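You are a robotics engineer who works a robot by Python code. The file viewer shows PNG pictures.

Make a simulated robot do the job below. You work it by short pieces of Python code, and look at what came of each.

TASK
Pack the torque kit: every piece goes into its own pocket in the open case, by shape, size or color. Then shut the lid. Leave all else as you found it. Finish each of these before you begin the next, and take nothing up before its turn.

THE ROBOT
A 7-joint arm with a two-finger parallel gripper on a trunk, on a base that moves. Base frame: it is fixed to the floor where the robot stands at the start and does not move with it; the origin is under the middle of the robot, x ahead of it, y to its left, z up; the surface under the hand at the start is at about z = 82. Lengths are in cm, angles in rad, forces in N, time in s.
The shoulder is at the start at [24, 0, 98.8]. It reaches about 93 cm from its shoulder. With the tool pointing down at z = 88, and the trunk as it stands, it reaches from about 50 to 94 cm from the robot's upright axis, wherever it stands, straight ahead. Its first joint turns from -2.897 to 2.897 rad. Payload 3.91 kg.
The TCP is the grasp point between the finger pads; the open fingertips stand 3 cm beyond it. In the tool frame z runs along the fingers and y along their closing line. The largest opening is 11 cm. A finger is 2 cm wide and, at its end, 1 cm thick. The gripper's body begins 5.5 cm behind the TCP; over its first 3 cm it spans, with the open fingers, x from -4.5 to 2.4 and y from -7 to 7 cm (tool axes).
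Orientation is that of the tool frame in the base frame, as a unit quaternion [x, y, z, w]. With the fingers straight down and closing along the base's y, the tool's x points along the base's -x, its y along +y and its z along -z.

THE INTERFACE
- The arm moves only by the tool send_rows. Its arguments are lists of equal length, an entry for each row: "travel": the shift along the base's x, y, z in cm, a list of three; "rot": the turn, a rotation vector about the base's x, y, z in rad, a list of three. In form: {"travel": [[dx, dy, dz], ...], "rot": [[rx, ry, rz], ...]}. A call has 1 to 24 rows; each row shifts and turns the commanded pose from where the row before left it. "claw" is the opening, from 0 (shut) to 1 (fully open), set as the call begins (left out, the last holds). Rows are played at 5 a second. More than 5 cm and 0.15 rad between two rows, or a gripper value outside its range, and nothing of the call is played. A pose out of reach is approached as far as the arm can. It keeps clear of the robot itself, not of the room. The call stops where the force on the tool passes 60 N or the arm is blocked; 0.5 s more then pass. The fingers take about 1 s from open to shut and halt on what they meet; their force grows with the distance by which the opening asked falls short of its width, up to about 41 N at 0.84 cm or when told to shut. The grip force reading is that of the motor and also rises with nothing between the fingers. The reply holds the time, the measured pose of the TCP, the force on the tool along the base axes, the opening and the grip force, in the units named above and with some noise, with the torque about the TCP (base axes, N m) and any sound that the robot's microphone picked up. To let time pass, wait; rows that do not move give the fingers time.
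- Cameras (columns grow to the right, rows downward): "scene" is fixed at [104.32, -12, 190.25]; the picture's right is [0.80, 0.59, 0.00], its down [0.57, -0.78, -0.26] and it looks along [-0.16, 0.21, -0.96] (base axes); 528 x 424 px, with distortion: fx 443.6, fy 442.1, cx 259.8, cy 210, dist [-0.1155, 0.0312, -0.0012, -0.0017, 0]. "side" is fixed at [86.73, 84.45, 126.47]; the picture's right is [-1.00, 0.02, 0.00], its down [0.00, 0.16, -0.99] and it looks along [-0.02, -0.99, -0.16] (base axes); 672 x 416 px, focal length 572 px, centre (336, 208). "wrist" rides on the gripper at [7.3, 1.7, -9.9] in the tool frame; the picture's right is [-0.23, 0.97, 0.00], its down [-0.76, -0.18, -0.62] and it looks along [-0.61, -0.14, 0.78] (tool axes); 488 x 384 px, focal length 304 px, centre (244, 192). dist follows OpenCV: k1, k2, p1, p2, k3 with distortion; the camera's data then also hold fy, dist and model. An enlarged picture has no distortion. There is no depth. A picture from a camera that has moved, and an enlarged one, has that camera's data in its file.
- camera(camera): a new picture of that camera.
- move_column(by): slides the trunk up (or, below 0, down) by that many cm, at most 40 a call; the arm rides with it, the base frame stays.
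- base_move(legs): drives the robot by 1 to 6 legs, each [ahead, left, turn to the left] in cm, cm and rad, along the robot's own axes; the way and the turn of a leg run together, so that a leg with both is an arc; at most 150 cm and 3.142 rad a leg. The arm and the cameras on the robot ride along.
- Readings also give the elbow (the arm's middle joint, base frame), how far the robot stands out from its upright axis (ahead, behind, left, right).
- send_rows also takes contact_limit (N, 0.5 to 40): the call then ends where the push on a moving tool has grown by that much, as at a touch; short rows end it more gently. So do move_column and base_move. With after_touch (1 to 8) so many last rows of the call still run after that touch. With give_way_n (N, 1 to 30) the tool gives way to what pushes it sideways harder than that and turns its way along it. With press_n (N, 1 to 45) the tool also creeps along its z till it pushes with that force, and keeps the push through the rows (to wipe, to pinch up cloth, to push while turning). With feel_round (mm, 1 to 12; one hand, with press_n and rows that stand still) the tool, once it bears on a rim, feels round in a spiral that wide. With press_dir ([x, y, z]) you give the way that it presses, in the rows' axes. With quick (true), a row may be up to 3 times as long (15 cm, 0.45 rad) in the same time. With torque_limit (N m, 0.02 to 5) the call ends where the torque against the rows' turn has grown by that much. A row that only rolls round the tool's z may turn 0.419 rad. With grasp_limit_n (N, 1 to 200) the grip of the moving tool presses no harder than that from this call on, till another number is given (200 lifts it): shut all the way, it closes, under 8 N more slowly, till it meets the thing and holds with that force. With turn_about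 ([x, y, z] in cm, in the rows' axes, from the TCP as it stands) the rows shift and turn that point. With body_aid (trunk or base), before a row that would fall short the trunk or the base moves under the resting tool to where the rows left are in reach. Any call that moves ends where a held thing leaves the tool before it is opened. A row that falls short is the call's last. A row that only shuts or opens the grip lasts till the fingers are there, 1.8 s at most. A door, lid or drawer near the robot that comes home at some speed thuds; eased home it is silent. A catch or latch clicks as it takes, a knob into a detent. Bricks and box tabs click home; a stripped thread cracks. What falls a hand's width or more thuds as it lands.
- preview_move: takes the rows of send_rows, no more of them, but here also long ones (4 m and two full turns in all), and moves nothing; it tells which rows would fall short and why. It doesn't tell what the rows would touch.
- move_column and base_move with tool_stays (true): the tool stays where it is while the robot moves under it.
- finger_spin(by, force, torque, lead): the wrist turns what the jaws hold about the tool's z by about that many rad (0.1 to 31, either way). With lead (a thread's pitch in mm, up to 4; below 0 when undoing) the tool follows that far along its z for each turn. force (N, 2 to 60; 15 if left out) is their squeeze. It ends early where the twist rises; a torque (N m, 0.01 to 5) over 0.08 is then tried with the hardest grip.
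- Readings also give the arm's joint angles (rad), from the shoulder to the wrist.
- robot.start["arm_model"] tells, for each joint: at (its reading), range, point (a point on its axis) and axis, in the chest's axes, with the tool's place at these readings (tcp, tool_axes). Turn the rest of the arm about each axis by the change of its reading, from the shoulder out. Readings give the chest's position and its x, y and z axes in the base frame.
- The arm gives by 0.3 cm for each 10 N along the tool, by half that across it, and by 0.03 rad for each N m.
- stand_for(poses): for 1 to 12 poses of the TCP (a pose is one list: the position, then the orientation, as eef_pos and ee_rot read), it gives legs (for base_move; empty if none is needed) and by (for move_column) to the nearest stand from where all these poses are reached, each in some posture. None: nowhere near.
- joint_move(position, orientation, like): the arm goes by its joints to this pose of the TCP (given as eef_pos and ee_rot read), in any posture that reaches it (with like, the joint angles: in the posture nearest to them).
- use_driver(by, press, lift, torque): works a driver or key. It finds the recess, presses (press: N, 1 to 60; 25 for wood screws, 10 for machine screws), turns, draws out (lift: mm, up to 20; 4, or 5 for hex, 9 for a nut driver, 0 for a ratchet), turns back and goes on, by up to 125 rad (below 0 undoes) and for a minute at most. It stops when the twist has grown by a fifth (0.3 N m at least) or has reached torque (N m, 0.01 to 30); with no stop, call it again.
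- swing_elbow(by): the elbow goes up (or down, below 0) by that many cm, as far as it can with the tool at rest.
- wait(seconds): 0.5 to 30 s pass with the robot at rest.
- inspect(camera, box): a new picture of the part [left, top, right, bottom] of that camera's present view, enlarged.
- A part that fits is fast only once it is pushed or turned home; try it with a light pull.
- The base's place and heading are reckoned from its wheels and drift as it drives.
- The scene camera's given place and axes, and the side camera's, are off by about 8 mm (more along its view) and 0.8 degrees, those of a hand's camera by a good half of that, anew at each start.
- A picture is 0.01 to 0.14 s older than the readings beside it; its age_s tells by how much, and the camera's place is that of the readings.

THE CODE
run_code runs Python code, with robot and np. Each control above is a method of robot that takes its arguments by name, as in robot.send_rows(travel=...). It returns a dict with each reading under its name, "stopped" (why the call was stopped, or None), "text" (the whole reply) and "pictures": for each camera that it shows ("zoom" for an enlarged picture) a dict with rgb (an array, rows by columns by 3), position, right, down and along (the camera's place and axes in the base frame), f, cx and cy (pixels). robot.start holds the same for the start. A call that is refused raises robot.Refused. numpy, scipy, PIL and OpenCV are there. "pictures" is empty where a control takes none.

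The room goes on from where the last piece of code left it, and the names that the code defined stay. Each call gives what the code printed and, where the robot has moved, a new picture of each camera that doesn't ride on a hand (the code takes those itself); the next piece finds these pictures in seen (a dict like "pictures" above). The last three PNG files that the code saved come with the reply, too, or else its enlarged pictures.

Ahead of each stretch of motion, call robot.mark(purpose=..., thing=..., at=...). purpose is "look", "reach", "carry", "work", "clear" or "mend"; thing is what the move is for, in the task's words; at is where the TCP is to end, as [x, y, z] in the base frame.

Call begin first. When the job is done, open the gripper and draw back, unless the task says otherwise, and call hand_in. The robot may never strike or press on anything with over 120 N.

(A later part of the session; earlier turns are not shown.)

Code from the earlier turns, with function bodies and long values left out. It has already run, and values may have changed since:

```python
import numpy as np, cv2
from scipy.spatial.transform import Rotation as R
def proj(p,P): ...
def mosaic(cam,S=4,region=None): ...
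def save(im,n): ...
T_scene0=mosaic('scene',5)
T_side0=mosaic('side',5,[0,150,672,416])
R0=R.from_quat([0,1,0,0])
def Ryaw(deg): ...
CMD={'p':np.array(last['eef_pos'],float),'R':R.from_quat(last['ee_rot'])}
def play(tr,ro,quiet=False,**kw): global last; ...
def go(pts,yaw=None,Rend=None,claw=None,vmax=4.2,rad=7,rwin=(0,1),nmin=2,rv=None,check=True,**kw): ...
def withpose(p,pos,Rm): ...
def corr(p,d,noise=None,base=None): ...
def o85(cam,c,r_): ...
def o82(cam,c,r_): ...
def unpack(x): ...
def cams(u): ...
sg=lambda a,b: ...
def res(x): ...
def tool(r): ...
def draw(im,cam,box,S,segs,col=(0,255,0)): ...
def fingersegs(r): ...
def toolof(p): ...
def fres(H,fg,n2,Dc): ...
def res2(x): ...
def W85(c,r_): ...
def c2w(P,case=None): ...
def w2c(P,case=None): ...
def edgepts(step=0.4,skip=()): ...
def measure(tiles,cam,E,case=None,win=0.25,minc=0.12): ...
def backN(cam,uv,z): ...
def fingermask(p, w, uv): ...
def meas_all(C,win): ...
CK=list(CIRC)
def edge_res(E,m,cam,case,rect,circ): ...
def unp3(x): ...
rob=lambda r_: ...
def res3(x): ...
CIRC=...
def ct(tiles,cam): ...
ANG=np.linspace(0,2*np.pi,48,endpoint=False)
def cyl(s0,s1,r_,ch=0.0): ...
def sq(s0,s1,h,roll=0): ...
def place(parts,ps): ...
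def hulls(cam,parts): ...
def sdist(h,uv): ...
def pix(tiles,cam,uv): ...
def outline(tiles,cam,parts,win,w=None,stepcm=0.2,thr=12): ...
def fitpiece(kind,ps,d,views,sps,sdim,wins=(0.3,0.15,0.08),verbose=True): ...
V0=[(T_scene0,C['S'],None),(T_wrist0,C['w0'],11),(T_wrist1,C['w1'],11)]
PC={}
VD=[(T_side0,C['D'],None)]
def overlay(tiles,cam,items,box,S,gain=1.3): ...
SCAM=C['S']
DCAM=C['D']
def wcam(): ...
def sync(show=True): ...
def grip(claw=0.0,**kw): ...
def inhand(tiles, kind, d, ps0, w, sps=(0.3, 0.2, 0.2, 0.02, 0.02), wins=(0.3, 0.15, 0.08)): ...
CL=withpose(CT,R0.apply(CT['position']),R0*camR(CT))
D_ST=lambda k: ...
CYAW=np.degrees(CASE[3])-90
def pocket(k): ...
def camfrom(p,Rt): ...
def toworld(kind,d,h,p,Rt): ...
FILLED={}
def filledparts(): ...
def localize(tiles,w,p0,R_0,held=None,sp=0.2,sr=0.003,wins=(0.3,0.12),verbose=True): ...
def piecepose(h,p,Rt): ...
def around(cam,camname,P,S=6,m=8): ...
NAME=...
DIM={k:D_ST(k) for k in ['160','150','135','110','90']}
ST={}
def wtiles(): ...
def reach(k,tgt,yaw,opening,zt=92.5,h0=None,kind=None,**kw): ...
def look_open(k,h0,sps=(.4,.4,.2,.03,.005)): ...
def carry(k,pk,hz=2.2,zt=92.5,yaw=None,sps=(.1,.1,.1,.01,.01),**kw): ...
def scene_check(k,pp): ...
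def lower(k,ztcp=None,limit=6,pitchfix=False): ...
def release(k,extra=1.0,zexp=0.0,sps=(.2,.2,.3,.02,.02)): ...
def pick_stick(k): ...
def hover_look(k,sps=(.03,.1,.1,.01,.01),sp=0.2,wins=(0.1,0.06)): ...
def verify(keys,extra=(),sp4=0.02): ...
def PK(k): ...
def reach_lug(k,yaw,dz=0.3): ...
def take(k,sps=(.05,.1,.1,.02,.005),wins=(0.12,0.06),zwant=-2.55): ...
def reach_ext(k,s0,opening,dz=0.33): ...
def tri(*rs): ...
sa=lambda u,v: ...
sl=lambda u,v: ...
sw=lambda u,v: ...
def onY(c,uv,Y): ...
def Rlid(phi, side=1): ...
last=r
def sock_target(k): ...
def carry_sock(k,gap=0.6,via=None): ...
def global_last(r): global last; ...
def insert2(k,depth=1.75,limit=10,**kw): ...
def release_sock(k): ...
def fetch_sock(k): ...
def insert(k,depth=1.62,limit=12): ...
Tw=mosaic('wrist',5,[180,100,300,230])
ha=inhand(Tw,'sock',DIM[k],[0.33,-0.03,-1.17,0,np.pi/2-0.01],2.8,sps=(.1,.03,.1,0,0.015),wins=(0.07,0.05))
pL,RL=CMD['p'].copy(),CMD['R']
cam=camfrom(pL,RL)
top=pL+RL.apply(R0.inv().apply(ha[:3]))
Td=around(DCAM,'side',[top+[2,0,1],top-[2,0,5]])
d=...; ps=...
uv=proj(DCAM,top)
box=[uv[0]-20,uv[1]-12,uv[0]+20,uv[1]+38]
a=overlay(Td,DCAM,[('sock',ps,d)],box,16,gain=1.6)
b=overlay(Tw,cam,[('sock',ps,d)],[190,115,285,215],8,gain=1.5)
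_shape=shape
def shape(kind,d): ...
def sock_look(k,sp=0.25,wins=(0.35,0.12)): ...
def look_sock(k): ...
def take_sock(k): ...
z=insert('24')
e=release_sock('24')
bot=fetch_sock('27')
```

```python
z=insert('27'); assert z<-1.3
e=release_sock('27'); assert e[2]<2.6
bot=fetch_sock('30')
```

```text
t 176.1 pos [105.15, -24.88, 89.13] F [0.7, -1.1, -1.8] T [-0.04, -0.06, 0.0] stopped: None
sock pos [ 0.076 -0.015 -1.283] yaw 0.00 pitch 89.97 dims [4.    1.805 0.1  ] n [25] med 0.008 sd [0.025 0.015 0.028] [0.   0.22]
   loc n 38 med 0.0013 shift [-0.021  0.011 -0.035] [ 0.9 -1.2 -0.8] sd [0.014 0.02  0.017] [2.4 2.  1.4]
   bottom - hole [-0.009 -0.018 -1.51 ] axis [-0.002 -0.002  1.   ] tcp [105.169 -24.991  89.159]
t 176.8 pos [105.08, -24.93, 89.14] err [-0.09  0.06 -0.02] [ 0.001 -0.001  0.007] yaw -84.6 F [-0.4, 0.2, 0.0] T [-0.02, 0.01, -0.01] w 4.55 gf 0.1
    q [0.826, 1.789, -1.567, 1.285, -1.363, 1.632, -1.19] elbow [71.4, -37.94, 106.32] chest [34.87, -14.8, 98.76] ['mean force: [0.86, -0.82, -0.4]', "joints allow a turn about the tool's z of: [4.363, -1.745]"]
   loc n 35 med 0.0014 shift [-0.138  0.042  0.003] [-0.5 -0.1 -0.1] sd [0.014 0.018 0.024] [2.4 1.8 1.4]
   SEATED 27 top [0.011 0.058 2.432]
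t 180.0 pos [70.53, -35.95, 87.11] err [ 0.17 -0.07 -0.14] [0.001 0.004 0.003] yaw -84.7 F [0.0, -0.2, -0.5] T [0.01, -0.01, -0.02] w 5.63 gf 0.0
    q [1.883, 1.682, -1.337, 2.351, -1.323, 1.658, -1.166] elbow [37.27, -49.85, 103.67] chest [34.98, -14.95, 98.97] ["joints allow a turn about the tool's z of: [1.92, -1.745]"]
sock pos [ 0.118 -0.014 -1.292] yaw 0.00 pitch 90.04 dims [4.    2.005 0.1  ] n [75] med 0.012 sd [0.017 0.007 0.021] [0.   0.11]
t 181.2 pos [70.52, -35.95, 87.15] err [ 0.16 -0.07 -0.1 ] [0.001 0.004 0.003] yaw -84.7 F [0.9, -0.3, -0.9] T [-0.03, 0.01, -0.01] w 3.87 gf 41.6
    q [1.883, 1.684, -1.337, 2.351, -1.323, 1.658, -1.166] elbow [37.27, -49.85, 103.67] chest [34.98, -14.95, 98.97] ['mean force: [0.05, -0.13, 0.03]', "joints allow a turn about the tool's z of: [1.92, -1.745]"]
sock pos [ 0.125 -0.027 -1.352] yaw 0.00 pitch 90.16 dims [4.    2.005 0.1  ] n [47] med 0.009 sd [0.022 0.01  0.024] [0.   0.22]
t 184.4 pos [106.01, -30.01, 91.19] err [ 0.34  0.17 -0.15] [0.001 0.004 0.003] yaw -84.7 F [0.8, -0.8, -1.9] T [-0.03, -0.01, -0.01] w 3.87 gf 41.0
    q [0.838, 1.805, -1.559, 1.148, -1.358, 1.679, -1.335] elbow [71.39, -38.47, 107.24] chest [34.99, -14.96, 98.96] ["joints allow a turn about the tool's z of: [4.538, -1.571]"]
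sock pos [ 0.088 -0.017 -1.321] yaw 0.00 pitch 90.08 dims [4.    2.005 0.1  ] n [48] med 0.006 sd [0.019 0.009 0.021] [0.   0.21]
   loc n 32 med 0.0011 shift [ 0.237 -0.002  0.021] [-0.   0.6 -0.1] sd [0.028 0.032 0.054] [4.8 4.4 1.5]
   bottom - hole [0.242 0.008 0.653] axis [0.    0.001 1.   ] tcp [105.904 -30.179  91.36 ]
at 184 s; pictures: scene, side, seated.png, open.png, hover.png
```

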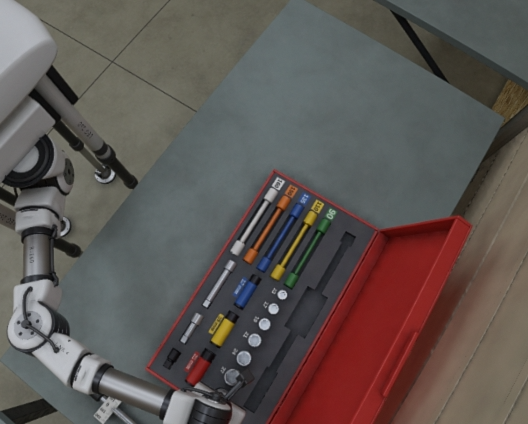

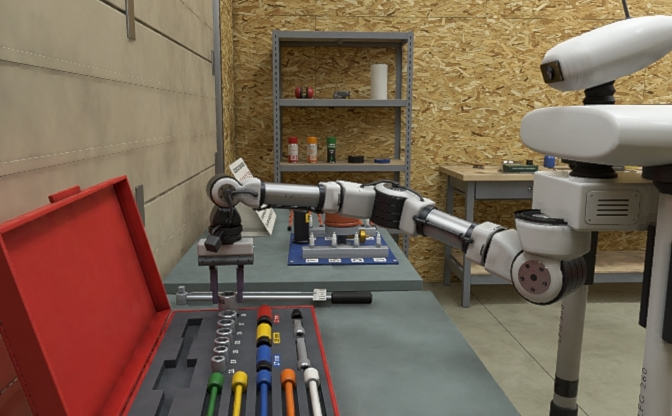

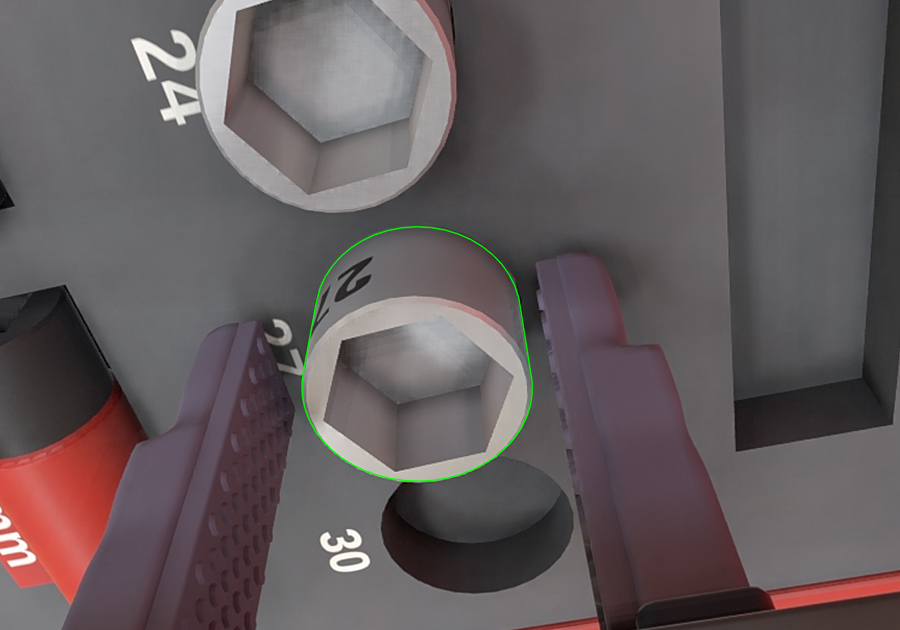

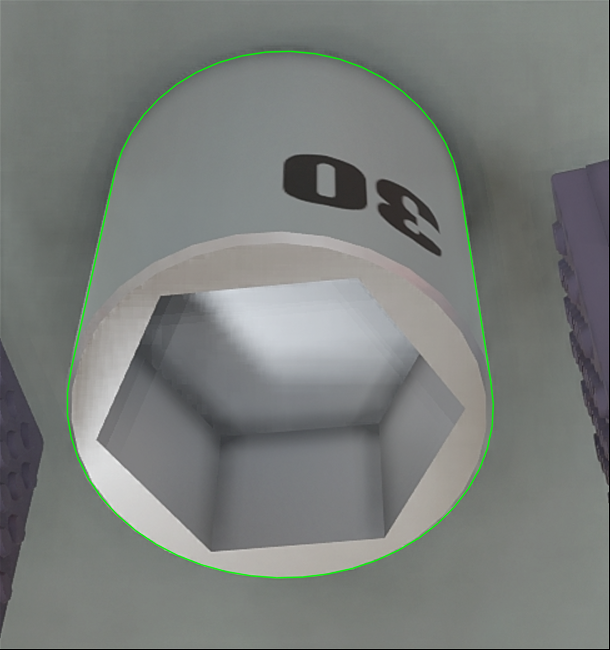

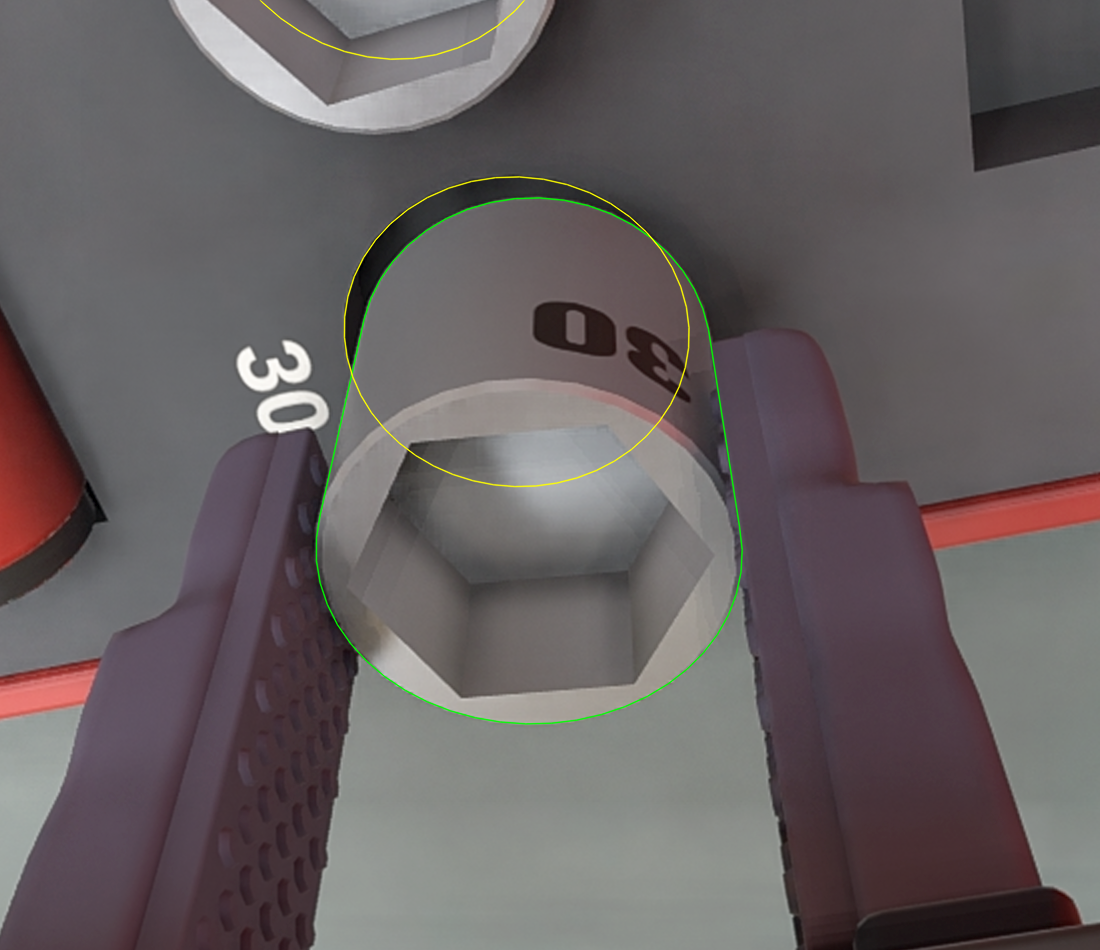

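```python
z=insert('30'); assert z<-1.3
e=release_sock('30'); assert e[2]<2.6
_shape2=shape
def boxp(x0,x1,y0,y1,z0,z1): return np.array([[x,y,z] for x in (x0,x1) for y in (y0,y1) for z in (z0,z1)],float)
def shape(kind,d):
    if kind=='wrench':
        L,rh,zt,rb,rg,lg,ch,p0,p1,pw,pz,ptz=d; c=-L/2+rh
        head=np.concatenate([np.stack([c+rr*np.cos(ANG),rr*np.sin(ANG),np.full(48,z)],1) for z,rr in [(-1.5,rh),(zt-0.1,rh),(zt,rh-0.1)]])
        return [cyl(c,L/2-lg,rb),head,cyl(L/2-lg,L/2,rg,ch),boxp(L/2-p0,L/2-p1,-pw,pw,pz-0.1,pz),cyl(c+3,L/2-p0+0.7,0.16)+[0,0,ptz],boxp(c-.635,c+.635,-.635,.635,zt,zt+1.6)]
    return _shape2(kind,d)
dW=[47.5,1.45,1.35,0.8,1.47,10.2,0.35,14.3,11.3,4.0,0.95,1.42]
psW,dW=fitpiece('wrench',[97.5,-47.79,83.48,np.radians(179.26),0],dW,V0+VD,[.3,.3,.1,.01,0.003],0.15,wins=(0.35,0.2,0.1))
a=overlay(T_side0,DCAM,[('wrench',psW,dW)],[165,275,385,315],7); save(a,'a.png')
save(overlay(T_scene0,SCAM,[('wrench',psW,dW)],[40,355,170,440],8),'b.png')
```

```text
t 186.4 pos [105.69, -30.23, 89.15] F [0.2, 0.1, -2.2] T [0.01, 0.0, 0.01] stopped: None
sock pos [ 0.088 -0.008 -1.301] yaw 0.00 pitch 90.04 dims [4.    2.005 0.1  ] n [26] med 0.003 sd [0.026 0.013 0.028] [0.   0.22]
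   loc n 30 med 0.0013 shift [-0.035 -0.016 -0.151] [-0.4  1.8 -0.3] sd [0.021 0.023 0.065] [4.8 4.6 1.8]
   bottom - hole [-0.037 -0.011 -1.518] axis [0.002 0.001 1.   ] tcp [105.628 -30.225  89.169]
t 187.1 pos [105.7, -30.23, 89.17] err [ 0.07 -0.01  0.  ] [0.002 0.002 0.003] yaw -84.7 F [0.2, -0.3, -0.6] T [0.03, 0.0, -0.02] w 4.85 gf 0.2
    q [0.855, 1.778, -1.574, 1.187, -1.375, 1.648, -1.319] elbow [70.76, -39.15, 106.17] chest [34.98, -14.96, 98.97] ['mean force: [0.04, 0.01, -1.39]', "joints allow a turn about the tool's z of: [4.538, -1.571]"]
   loc n 29 med 0.0006 shift [ 0.011 -0.006  0.006] [-0.  -0.  -0.5] sd [0.017 0.017 0.05 ] [2.9 2.8 1.6]
   SEATED 30 top [-0.001  0.068  2.445]
wrench pos [ 97.689 -47.979  83.473] yaw 178.76 pitch -0.07 dims [47.438  1.393  1.089  0.832  1.433 10.     0.409 14.183 11.216  3.979  0.918  1.191] n [256, 112, 190, 673] med 0.011 sd [0.007 0.007 0.004] [0.03 0.01]
at 187 s; pictures: scene, side, seated.png, a.png, b.png
```

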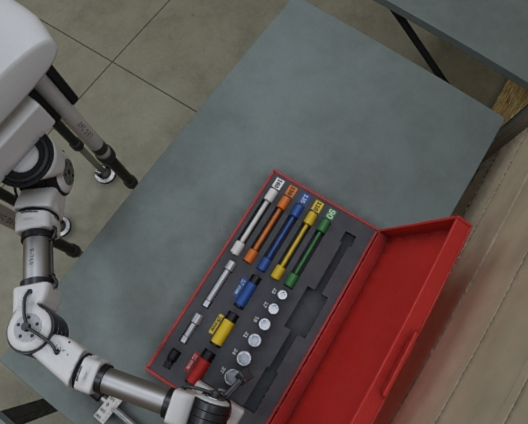

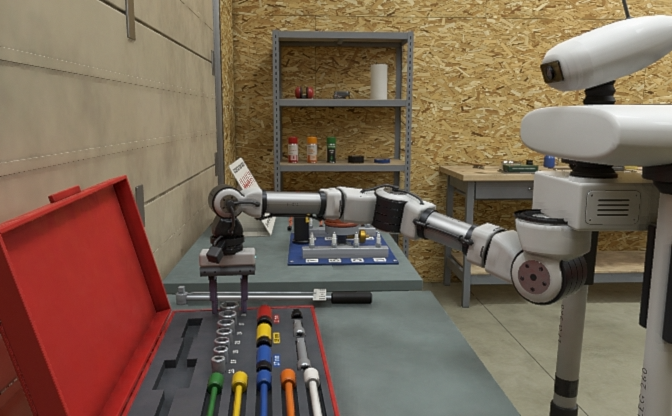

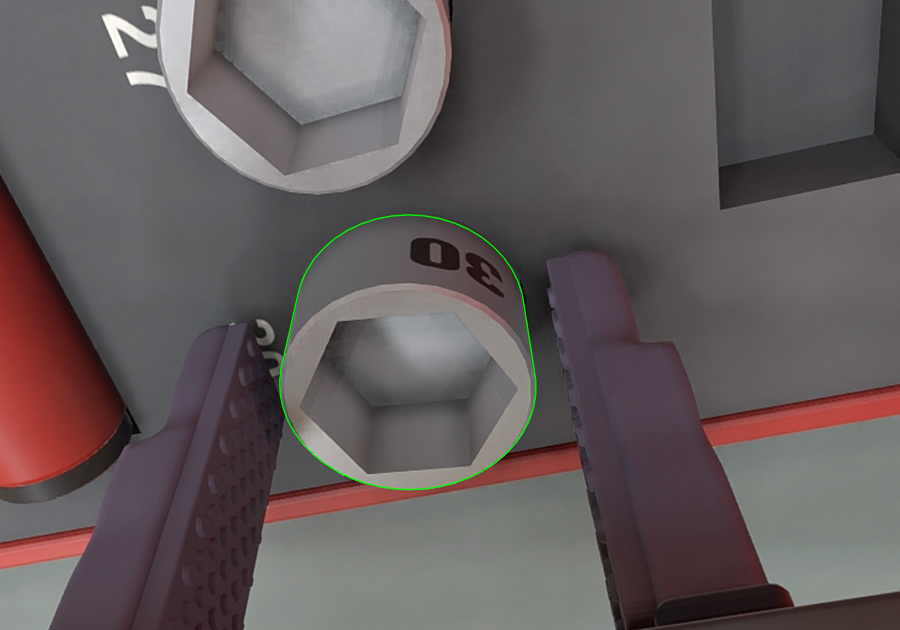

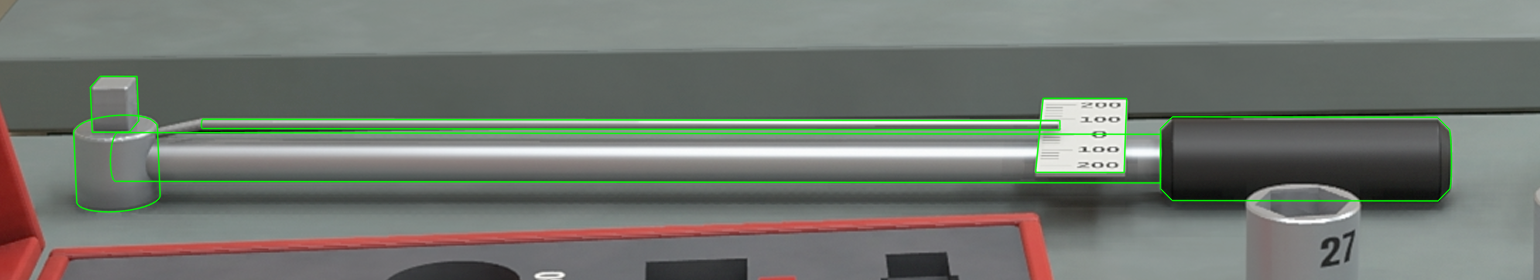

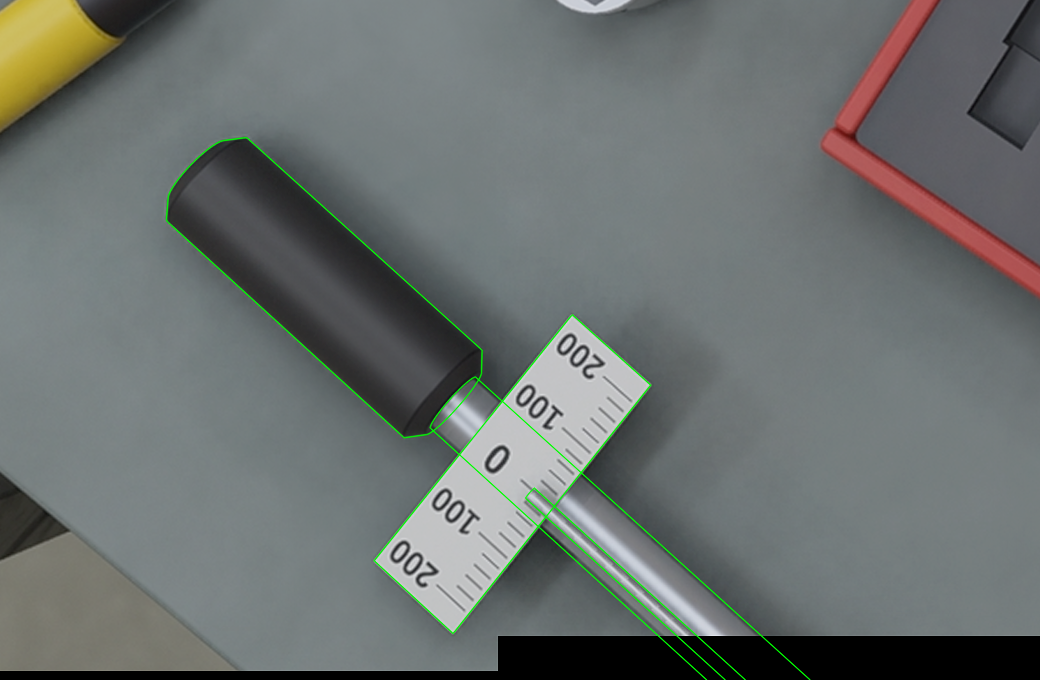

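```python
k='W'; NAME[k]='torque wrench'; DIM[k]=dW.copy(); PC[k]=('wrench',psW,dW)
Rl=R.from_euler('z',psW[3]); sG=-1.86
tgt=psW[:3]+Rl.apply([sG,0,3-0.75]); yawW=np.degrees(psW[3])-360
r=reach(k,tgt,yawW,3.6,zt=94)
def fitW_hand(h0,w,sps=(0,.3,.15,.02,.004),wins=(0.4,0.2,0.08)):
    Tw=wtiles(); global shape
    ps,_=fitpiece('beam',h0,[dW[3]],[(Tw,CL,w)],list(sps),0,wins=wins)
    save(overlay(Tw,CL,[('beam',ps,[dW[3]])],[0,0,488,300],2),'open.png'); return ps
_shape3=shape
def shape(kind,d):
    if kind=='beam': return [cyl(-14,9,d[0])]
    return _shape3(kind,d)
h=fitW_hand([-sG,0,-2.25,0,0],3.6)
```

```text
t 191.6 pos [99.54, -47.88, 86.31] err [-0.01  0.14  0.59] [-0.    -0.008  0.004] yaw 179.0 F [0.5, 2.1, 11.2] T [0.04, -0.02, -0.02] w 3.86 gf 11.5
    q [1.127, 1.787, -1.682, 1.152, -1.326, 1.552, 0.033] elbow [63.64, -44.92, 106.11] chest [34.92, -14.86, 99.02] ["joints allow a turn about the tool's z of: [3.142, -2.967]"]
beam pos [ 1.86   0.082 -2.806] yaw -0.28 pitch 0.07 dims [0.832] n [89] med 0.012 sd [0.    0.014 0.057] [0.08 0.22]
at 192 s; pictures: scene, side, open.png
```

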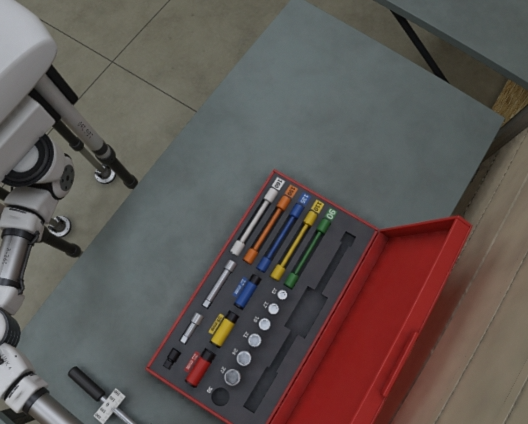

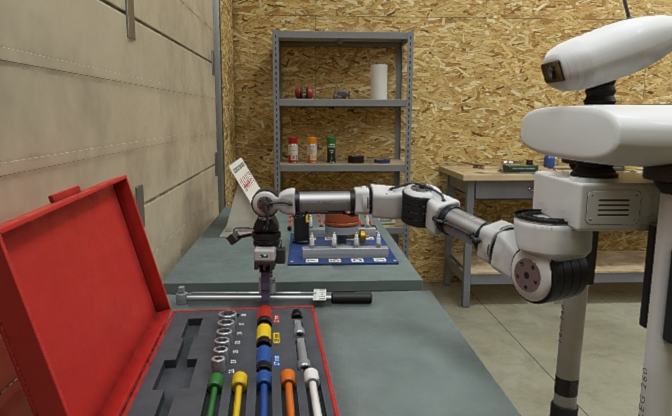

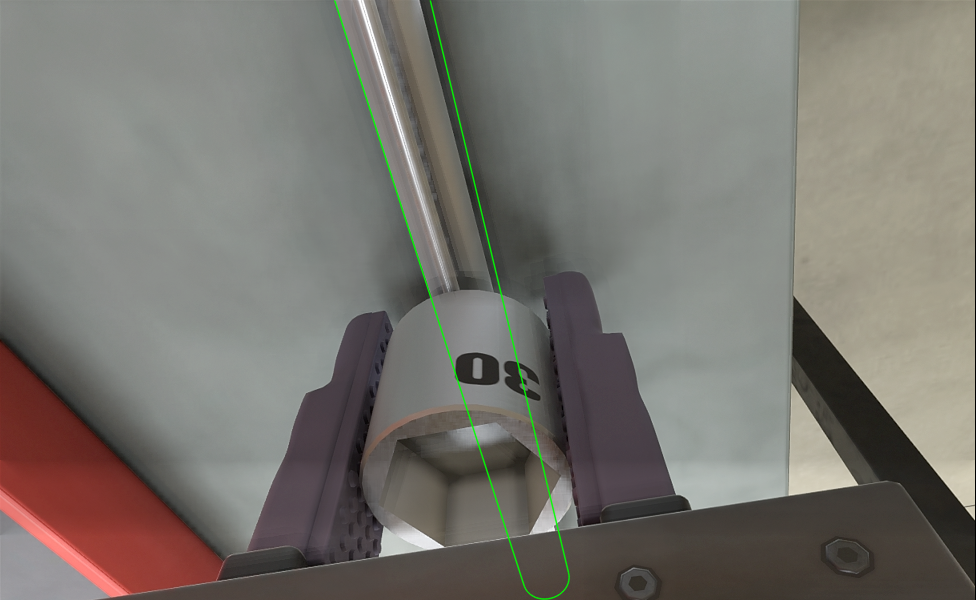

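```python
FILLED.pop('30')
Tz=mosaic('wrist',3,[160,120,320,300])
h30=inhand(Tz,'sock',DIM['30'],[0.0,0,2.5,0,np.pi/2],3.86,sps=(.4,.05,.3,0,0.03),wins=(0.4,0.2,0.1,0.06))
save(overlay(Tz,CL,[('sock',h30,DIM['30'])],[160,120,320,300],5),'a.png')
Td=mosaic('side',5,[165,255,385,330])
save(overlay(Td,DCAM,[('wrench',psW,dW)],[165,255,385,325],7),'b.png')
Ts=mosaic('scene',5,[50,340,170,424]); save(overlay(Ts,SCAM,[('wrench',psW,dW)],[40,355,170,440],6),'c.png')
```

```text
sock pos [ 0.062 -0.007  2.548] yaw 0.00 pitch 90.03 dims [4.    2.005 0.1  ] n [15] med 0.003 sd [0.142 0.031 0.197] [0.   1.57]
at 192 s; pictures: a.png, b.png, c.png
```

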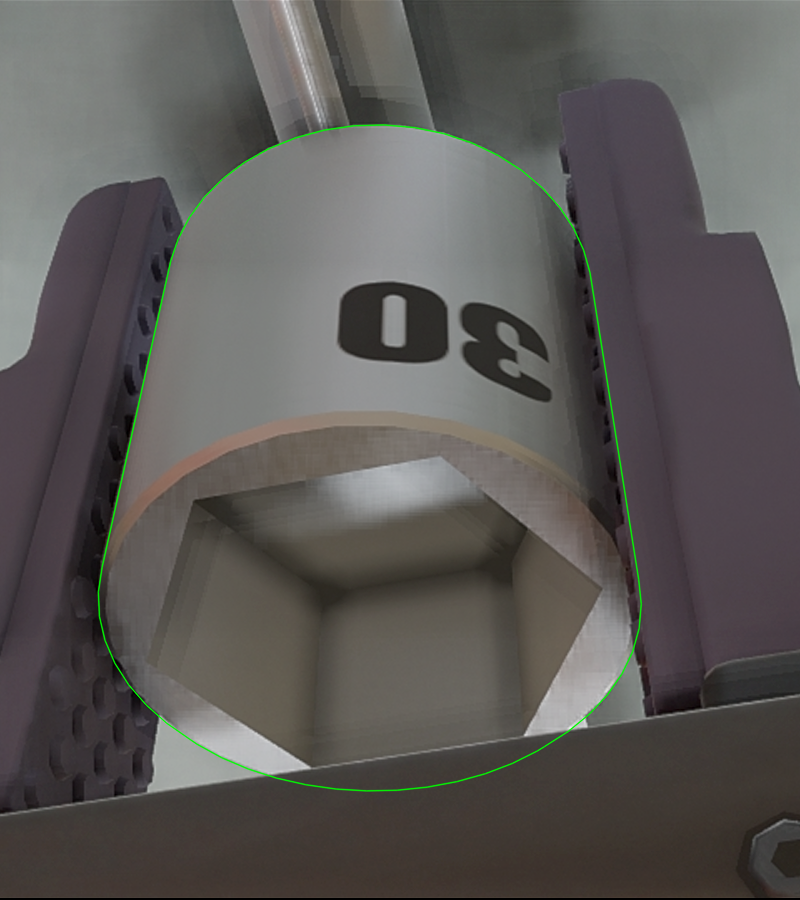

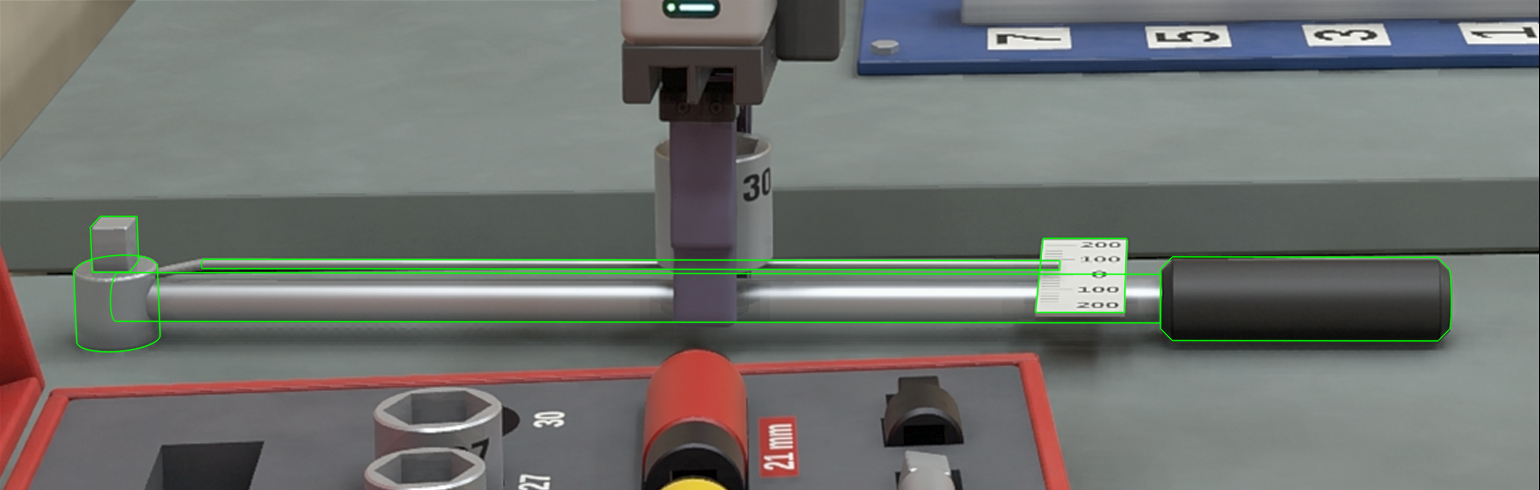

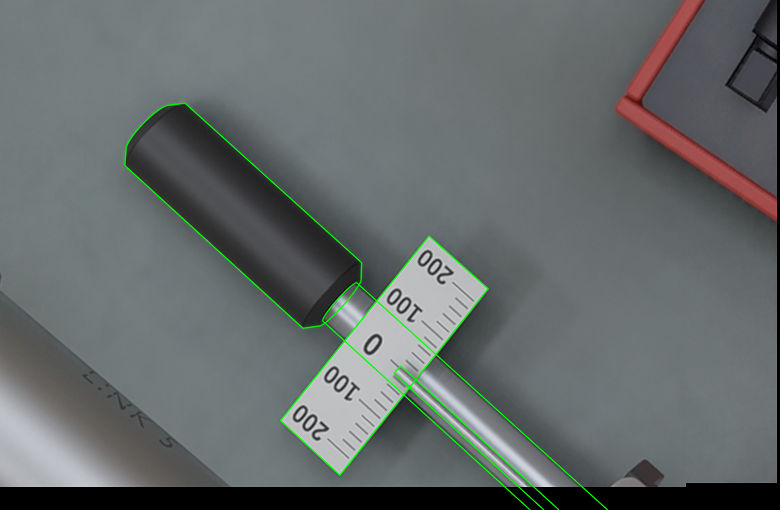

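```python
p=CMD['p']; tgt=np.array([99.0,-41.2,85.35])
robot.mark(purpose='mend',thing='30 mm socket',at=tgt.tolist())
r=go([[p[0],p[1],91],[tgt[0],tgt[1],91],tgt],CYAW,rad=2.5,rwin=(0.15,0.85))
Tz=mosaic('wrist',3,[160,120,320,300])
h30=inhand(Tz,'sock',DIM['30'],h30,3.86,sps=(.2,.05,.2,0,0.02),wins=(0.2,0.1,0.06))
save(overlay(Tz,CL,[('sock',h30,DIM['30'])],[160,120,320,300],4),'a.png')
```

```text
t 196.1 pos [98.92, -41.24, 85.12] err [-0.08 -0.04 -0.23] [0.005 0.003 0.008] yaw -84.4 F [0.0, -0.5, -2.7] T [-0.02, -0.01, 0.02] w 3.87 gf 11.7
    q [1.14, 1.728, -1.587, 1.353, -1.41, 1.59, -1.45] elbow [63.18, -45.78, 104.71] chest [34.88, -14.93, 98.83] ["joints allow a turn about the tool's z of: [4.538, -1.571]"]
sock pos [ 0.07  -0.006  2.559] yaw 0.00 pitch 90.00 dims [4.    2.005 0.1  ] n [16] med 0.002 sd [0.096 0.026 0.148] [0.   1.06]
at 196 s; pictures: scene, side, a.png
```

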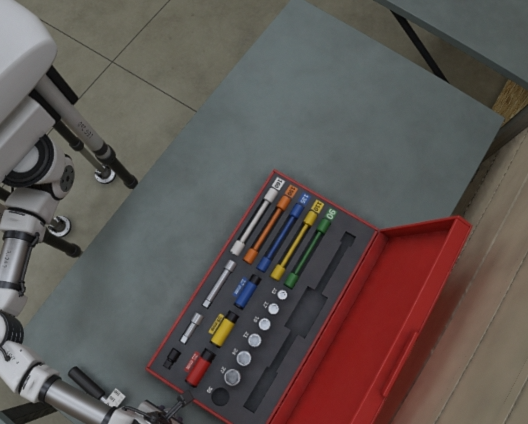

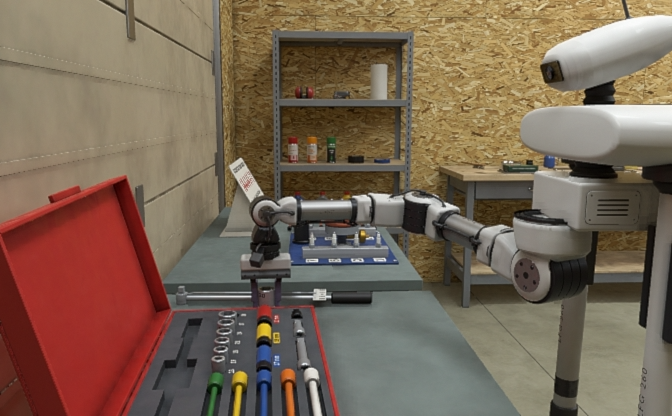

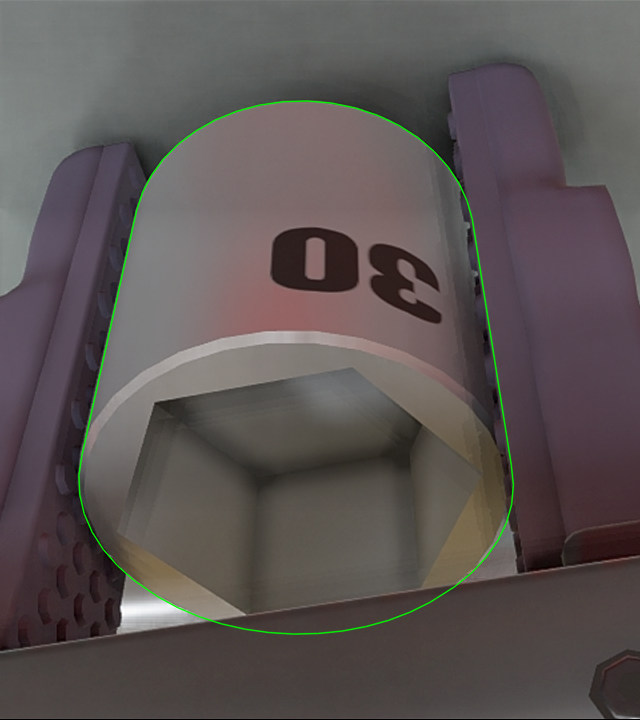

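```python
k='30'; CMD['p']=np.array([98.95,-41.22,85.17])
robot.mark(purpose='mend',thing='30 mm socket',at=[98.95,-41.22,87.25])
r=grip(4.35/11)
Tz=mosaic('wrist',3,[160,100,320,280])
h=inhand(Tz,'sock',DIM[k],[0.07,0,0.82,0,np.pi/2],4.35,sps=(.4,.2,.1,0,0.004),wins=(0.4,0.2,0.1,0.06))
save(overlay(Tz,CL,[('sock',h,DIM[k])],[160,100,320,280],4),'a.png')
```

```text
t 196.7 pos [98.92, -41.25, 85.15] err [-0.03 -0.03 -0.02] [0.005 0.003 0.008] yaw -84.4 F [0.4, -1.1, 0.4] T [-0.02, 0.03, -0.03] w 4.35 gf 0.2
    q [1.14, 1.728, -1.587, 1.351, -1.41, 1.59, -1.45] elbow [63.18, -45.78, 104.71] chest [34.86, -14.92, 98.84] ['mean force: [-0.24, -0.05, -1.61]', "joints allow a turn about the tool's z of: [4.538, -1.571]"]
sock pos [ 0.099 -0.014  0.694] yaw 0.00 pitch 90.02 dims [4.    2.005 0.1  ] n [59] med 0.003 sd [0.025 0.006 0.023] [0.   0.22]
at 197 s; pictures: scene, side, a.png
```

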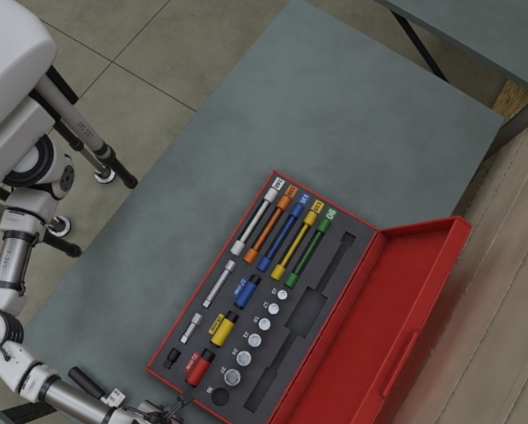

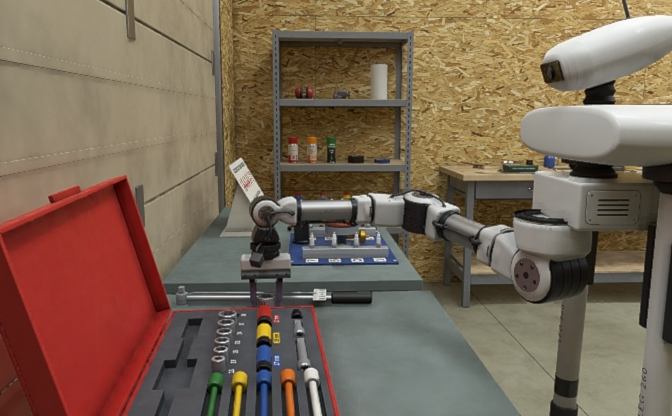

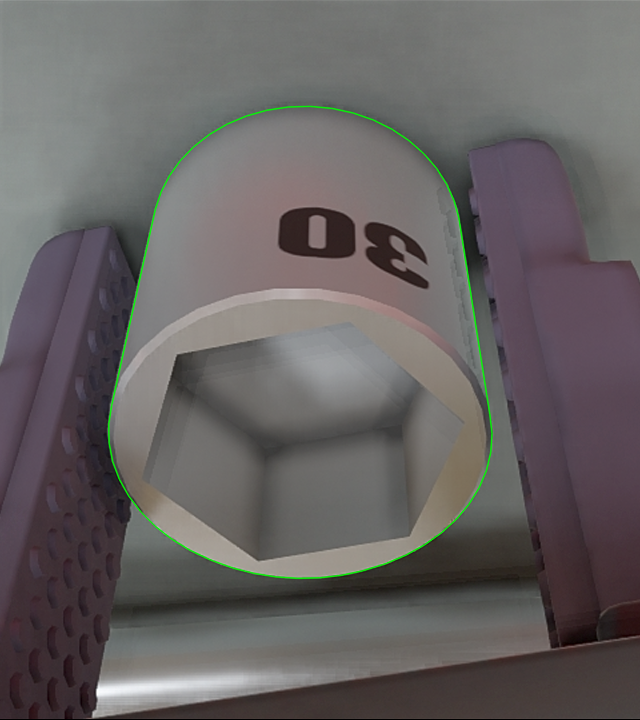

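```python
k='30'
robot.mark(purpose='mend',thing='30 mm socket',at=[98.95,-41.3,87.2])
r=play([[0,-0.05,0.7],[0,-0.05,0.8],[0,0,0.45]],np.zeros((3,3)))
h=look_sock(k); assert abs(h[1])<0.3 and abs(h[0])<0.3 and -1.5<h[2]<-1.0
r=grip(0); h[1]=0; Tz=mosaic('wrist',4,[180,100,302,230]); ST['h']=h=inhand(Tz,'sock',DIM[k],h,r['gripper_width'],sps=(.1,.03,.05,0,0.004),wins=(0.12,0.06))
pk=PK(k); hov=pk+[0,0,4.65]-Ryaw(CYAW).apply(R0.inv().apply(h[:3])); p=CMD['p']
robot.mark(purpose='mend',thing='30 mm socket',at=[float(hov[0]),float(hov[1]),float(hov[2]-2.2)])
r=go([[p[0],p[1],94],[hov[0],hov[1],94],hov],CYAW,rad=2.5,vmax=3); ST['pk']=pk
bot=sock_look(k)
```

```text
t 197.8 pos [98.95, -41.26, 87.25] err [0.   0.06 0.13] [0.005 0.003 0.008] yaw -84.4 F [-0.1, -1.1, -0.4] T [0.0, 0.0, 0.02] w 4.35 gf 0.1
    q [1.136, 1.754, -1.567, 1.335, -1.391, 1.618, -1.457] elbow [63.12, -45.4, 105.23] chest [34.87, -14.92, 98.83] ["joints allow a turn about the tool's z of: [4.538, -1.396]"]
sock pos [ 0.061 -0.06  -1.33 ] yaw 0.00 pitch 90.04 dims [4.    2.005 0.1  ] n [64] med 0.011 sd [0.018 0.007 0.023] [0.   0.11]
t 199.0 pos [98.95, -41.26, 87.26] err [0.   0.06 0.14] [0.005 0.003 0.008] yaw -84.4 F [0.3, 0.4, 0.7] T [-0.02, 0.01, 0.04] w 3.83 gf 40.5
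    q [1.136, 1.754, -1.567, 1.335, -1.391, 1.618, -1.457] elbow [63.12, -45.4, 105.23] chest [34.87, -14.92, 98.83] ['mean force: [-0.13, 0.21, 0.51]', "joints allow a turn about the tool's z of: [4.538, -1.396]"]
sock pos [ 0.058 -0.017 -1.34 ] yaw 0.00 pitch 90.09 dims [4.    2.005 0.1  ] n [46] med 0.006 sd [0.022 0.009 0.024] [0.   0.22]
t 201.5 pos [105.67, -30.02, 91.51] err [0.01 0.22 0.13] [0.005 0.003 0.008] yaw -84.4 F [0.7, 1.0, -2.7] T [0.01, 0.0, -0.01] w 3.83 gf 41.0
    q [0.848, 1.81, -1.559, 1.162, -1.353, 1.677, -1.333] elbow [70.88, -38.68, 107.54] chest [34.88, -14.93, 98.83] ["joints allow a turn about the tool's z of: [4.363, -1.571]"]
sock pos [ 0.034 -0.018 -1.332] yaw 0.00 pitch 90.07 dims [4.    2.005 0.1  ] n [48] med 0.005 sd [0.019 0.008 0.021] [0.   0.21]
   loc n 29 med 0.0014 shift [-0.024  0.038  0.143] [ 0.3 -0.6  2.5] sd [0.03  0.033 0.077] [4.8 4.7 1.9]
   bottom - hole [-0.018  0.061  0.801] axis [-0.001  0.001  1.   ] tcp [105.639 -30.206  91.519]
at 202 s; pictures: scene, side, open.png, hover.png
```

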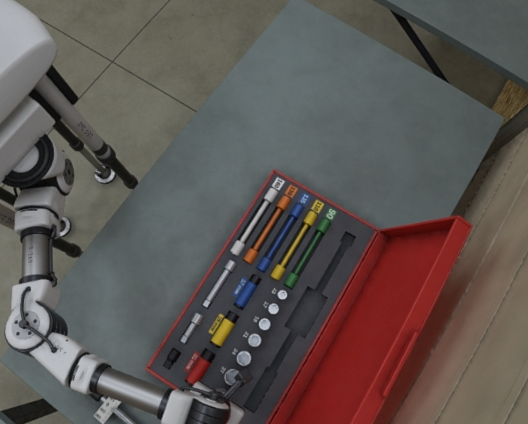

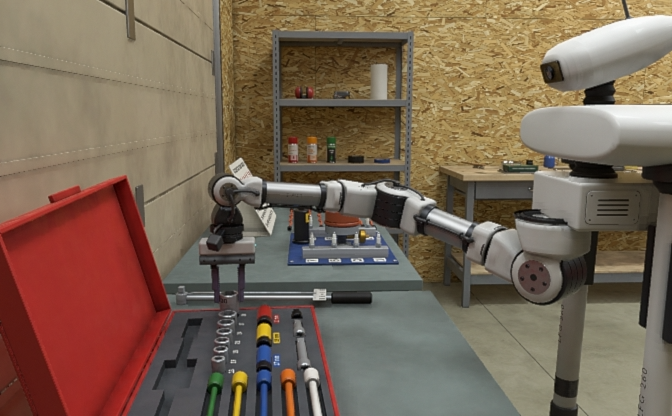

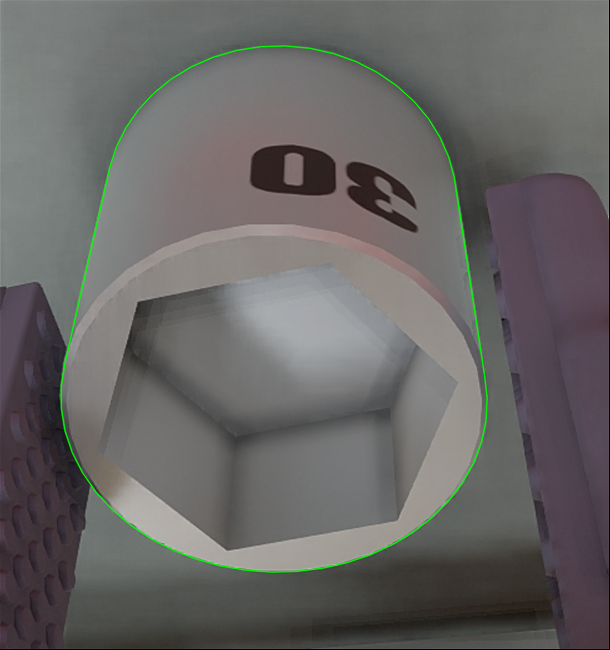

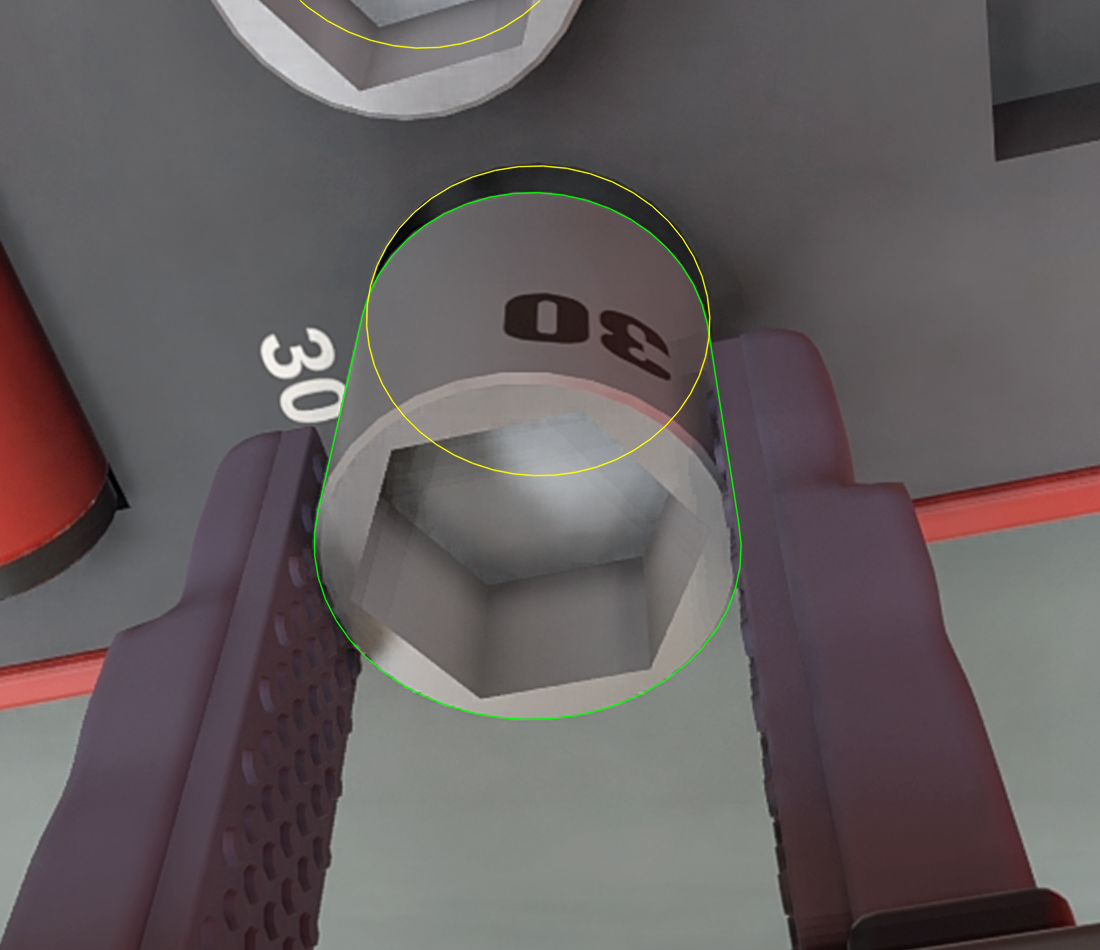

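```python
z=insert('30'); assert z<-1.3
e=release_sock('30'); assert e[2]<2.6
k='W'; tgt=psW[:3]+Rl.apply([sG,0,3-0.7]); p=CMD['p']
robot.mark(purpose='reach',thing=NAME[k],at=tgt.tolist())
r=go([[p[0],p[1],95],[tgt[0],tgt[1],95],tgt],yawW,rad=4.5,rwin=(0.14,0.85))
dW[3]=0.8; DIM['W']=dW.copy()
h=fitW_hand([-sG,0,-2.3,0,0],r['gripper_width'])
```

```text
t 203.5 pos [105.82, -30.25, 89.08] F [0.7, 0.8, -2.7] T [0.05, 0.01, 0.0] stopped: None
sock pos [ 0.039 -0.012 -1.32 ] yaw 0.00 pitch 90.05 dims [4.    2.005 0.1  ] n [22] med 0.003 sd [0.028 0.014 0.03 ] [0.   0.22]
   loc n 28 med 0.0016 shift [ 0.06  -0.066 -0.008] [0.6 2.  2. ] sd [0.021 0.022 0.031] [4.7 3.8 1.4]
   bottom - hole [ 0.049 -0.071 -1.624] axis [ 0.001 -0.     1.   ] tcp [105.723 -30.331  89.082]
t 204.3 pos [105.82, -30.25, 89.08] err [ 0.1   0.08 -0.  ] [0.005 0.002 0.004] yaw -84.4 F [1.2, -0.1, -0.1] T [-0.03, 0.01, 0.0] w 4.91 gf 0.1
    q [0.855, 1.778, -1.578, 1.182, -1.372, 1.642, -1.328] elbow [70.67, -38.78, 106.28] chest [34.87, -14.92, 98.84] ['mean force: [0.04, -0.13, -0.79]', "joints allow a turn about the tool's z of: [4.538, -1.571]"]
   loc n 29 med 0.0006 shift [ 0.005 -0.009 -0.005] [-0.   0.1 -0.5] sd [0.016 0.017 0.049] [2.9 2.8 1.6]
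   SEATED 30 top [0.066 0.025 2.464]
t 208.7 pos [99.51, -47.93, 85.72] err [-0.04  0.09 -0.05] [ 0.006 -0.     0.004] yaw 179.0 F [0.0, 0.3, 0.9] T [-0.01, -0.01, 0.01] w 4.91 gf 0.1
    q [1.124, 1.782, -1.691, 1.147, -1.323, 1.55, 0.026] elbow [63.39, -44.88, 105.96] chest [34.87, -14.93, 98.83] ["joints allow a turn about the tool's z of: [3.142, -2.967]"]
beam pos [ 1.86  -0.171 -3.098] yaw -0.13 pitch 0.13 dims [0.8] n [136] med 0.004 sd [0.    0.009 0.043] [0.05 0.21]
at 209 s; pictures: scene, side, hover.png, seated.png, open.png
```

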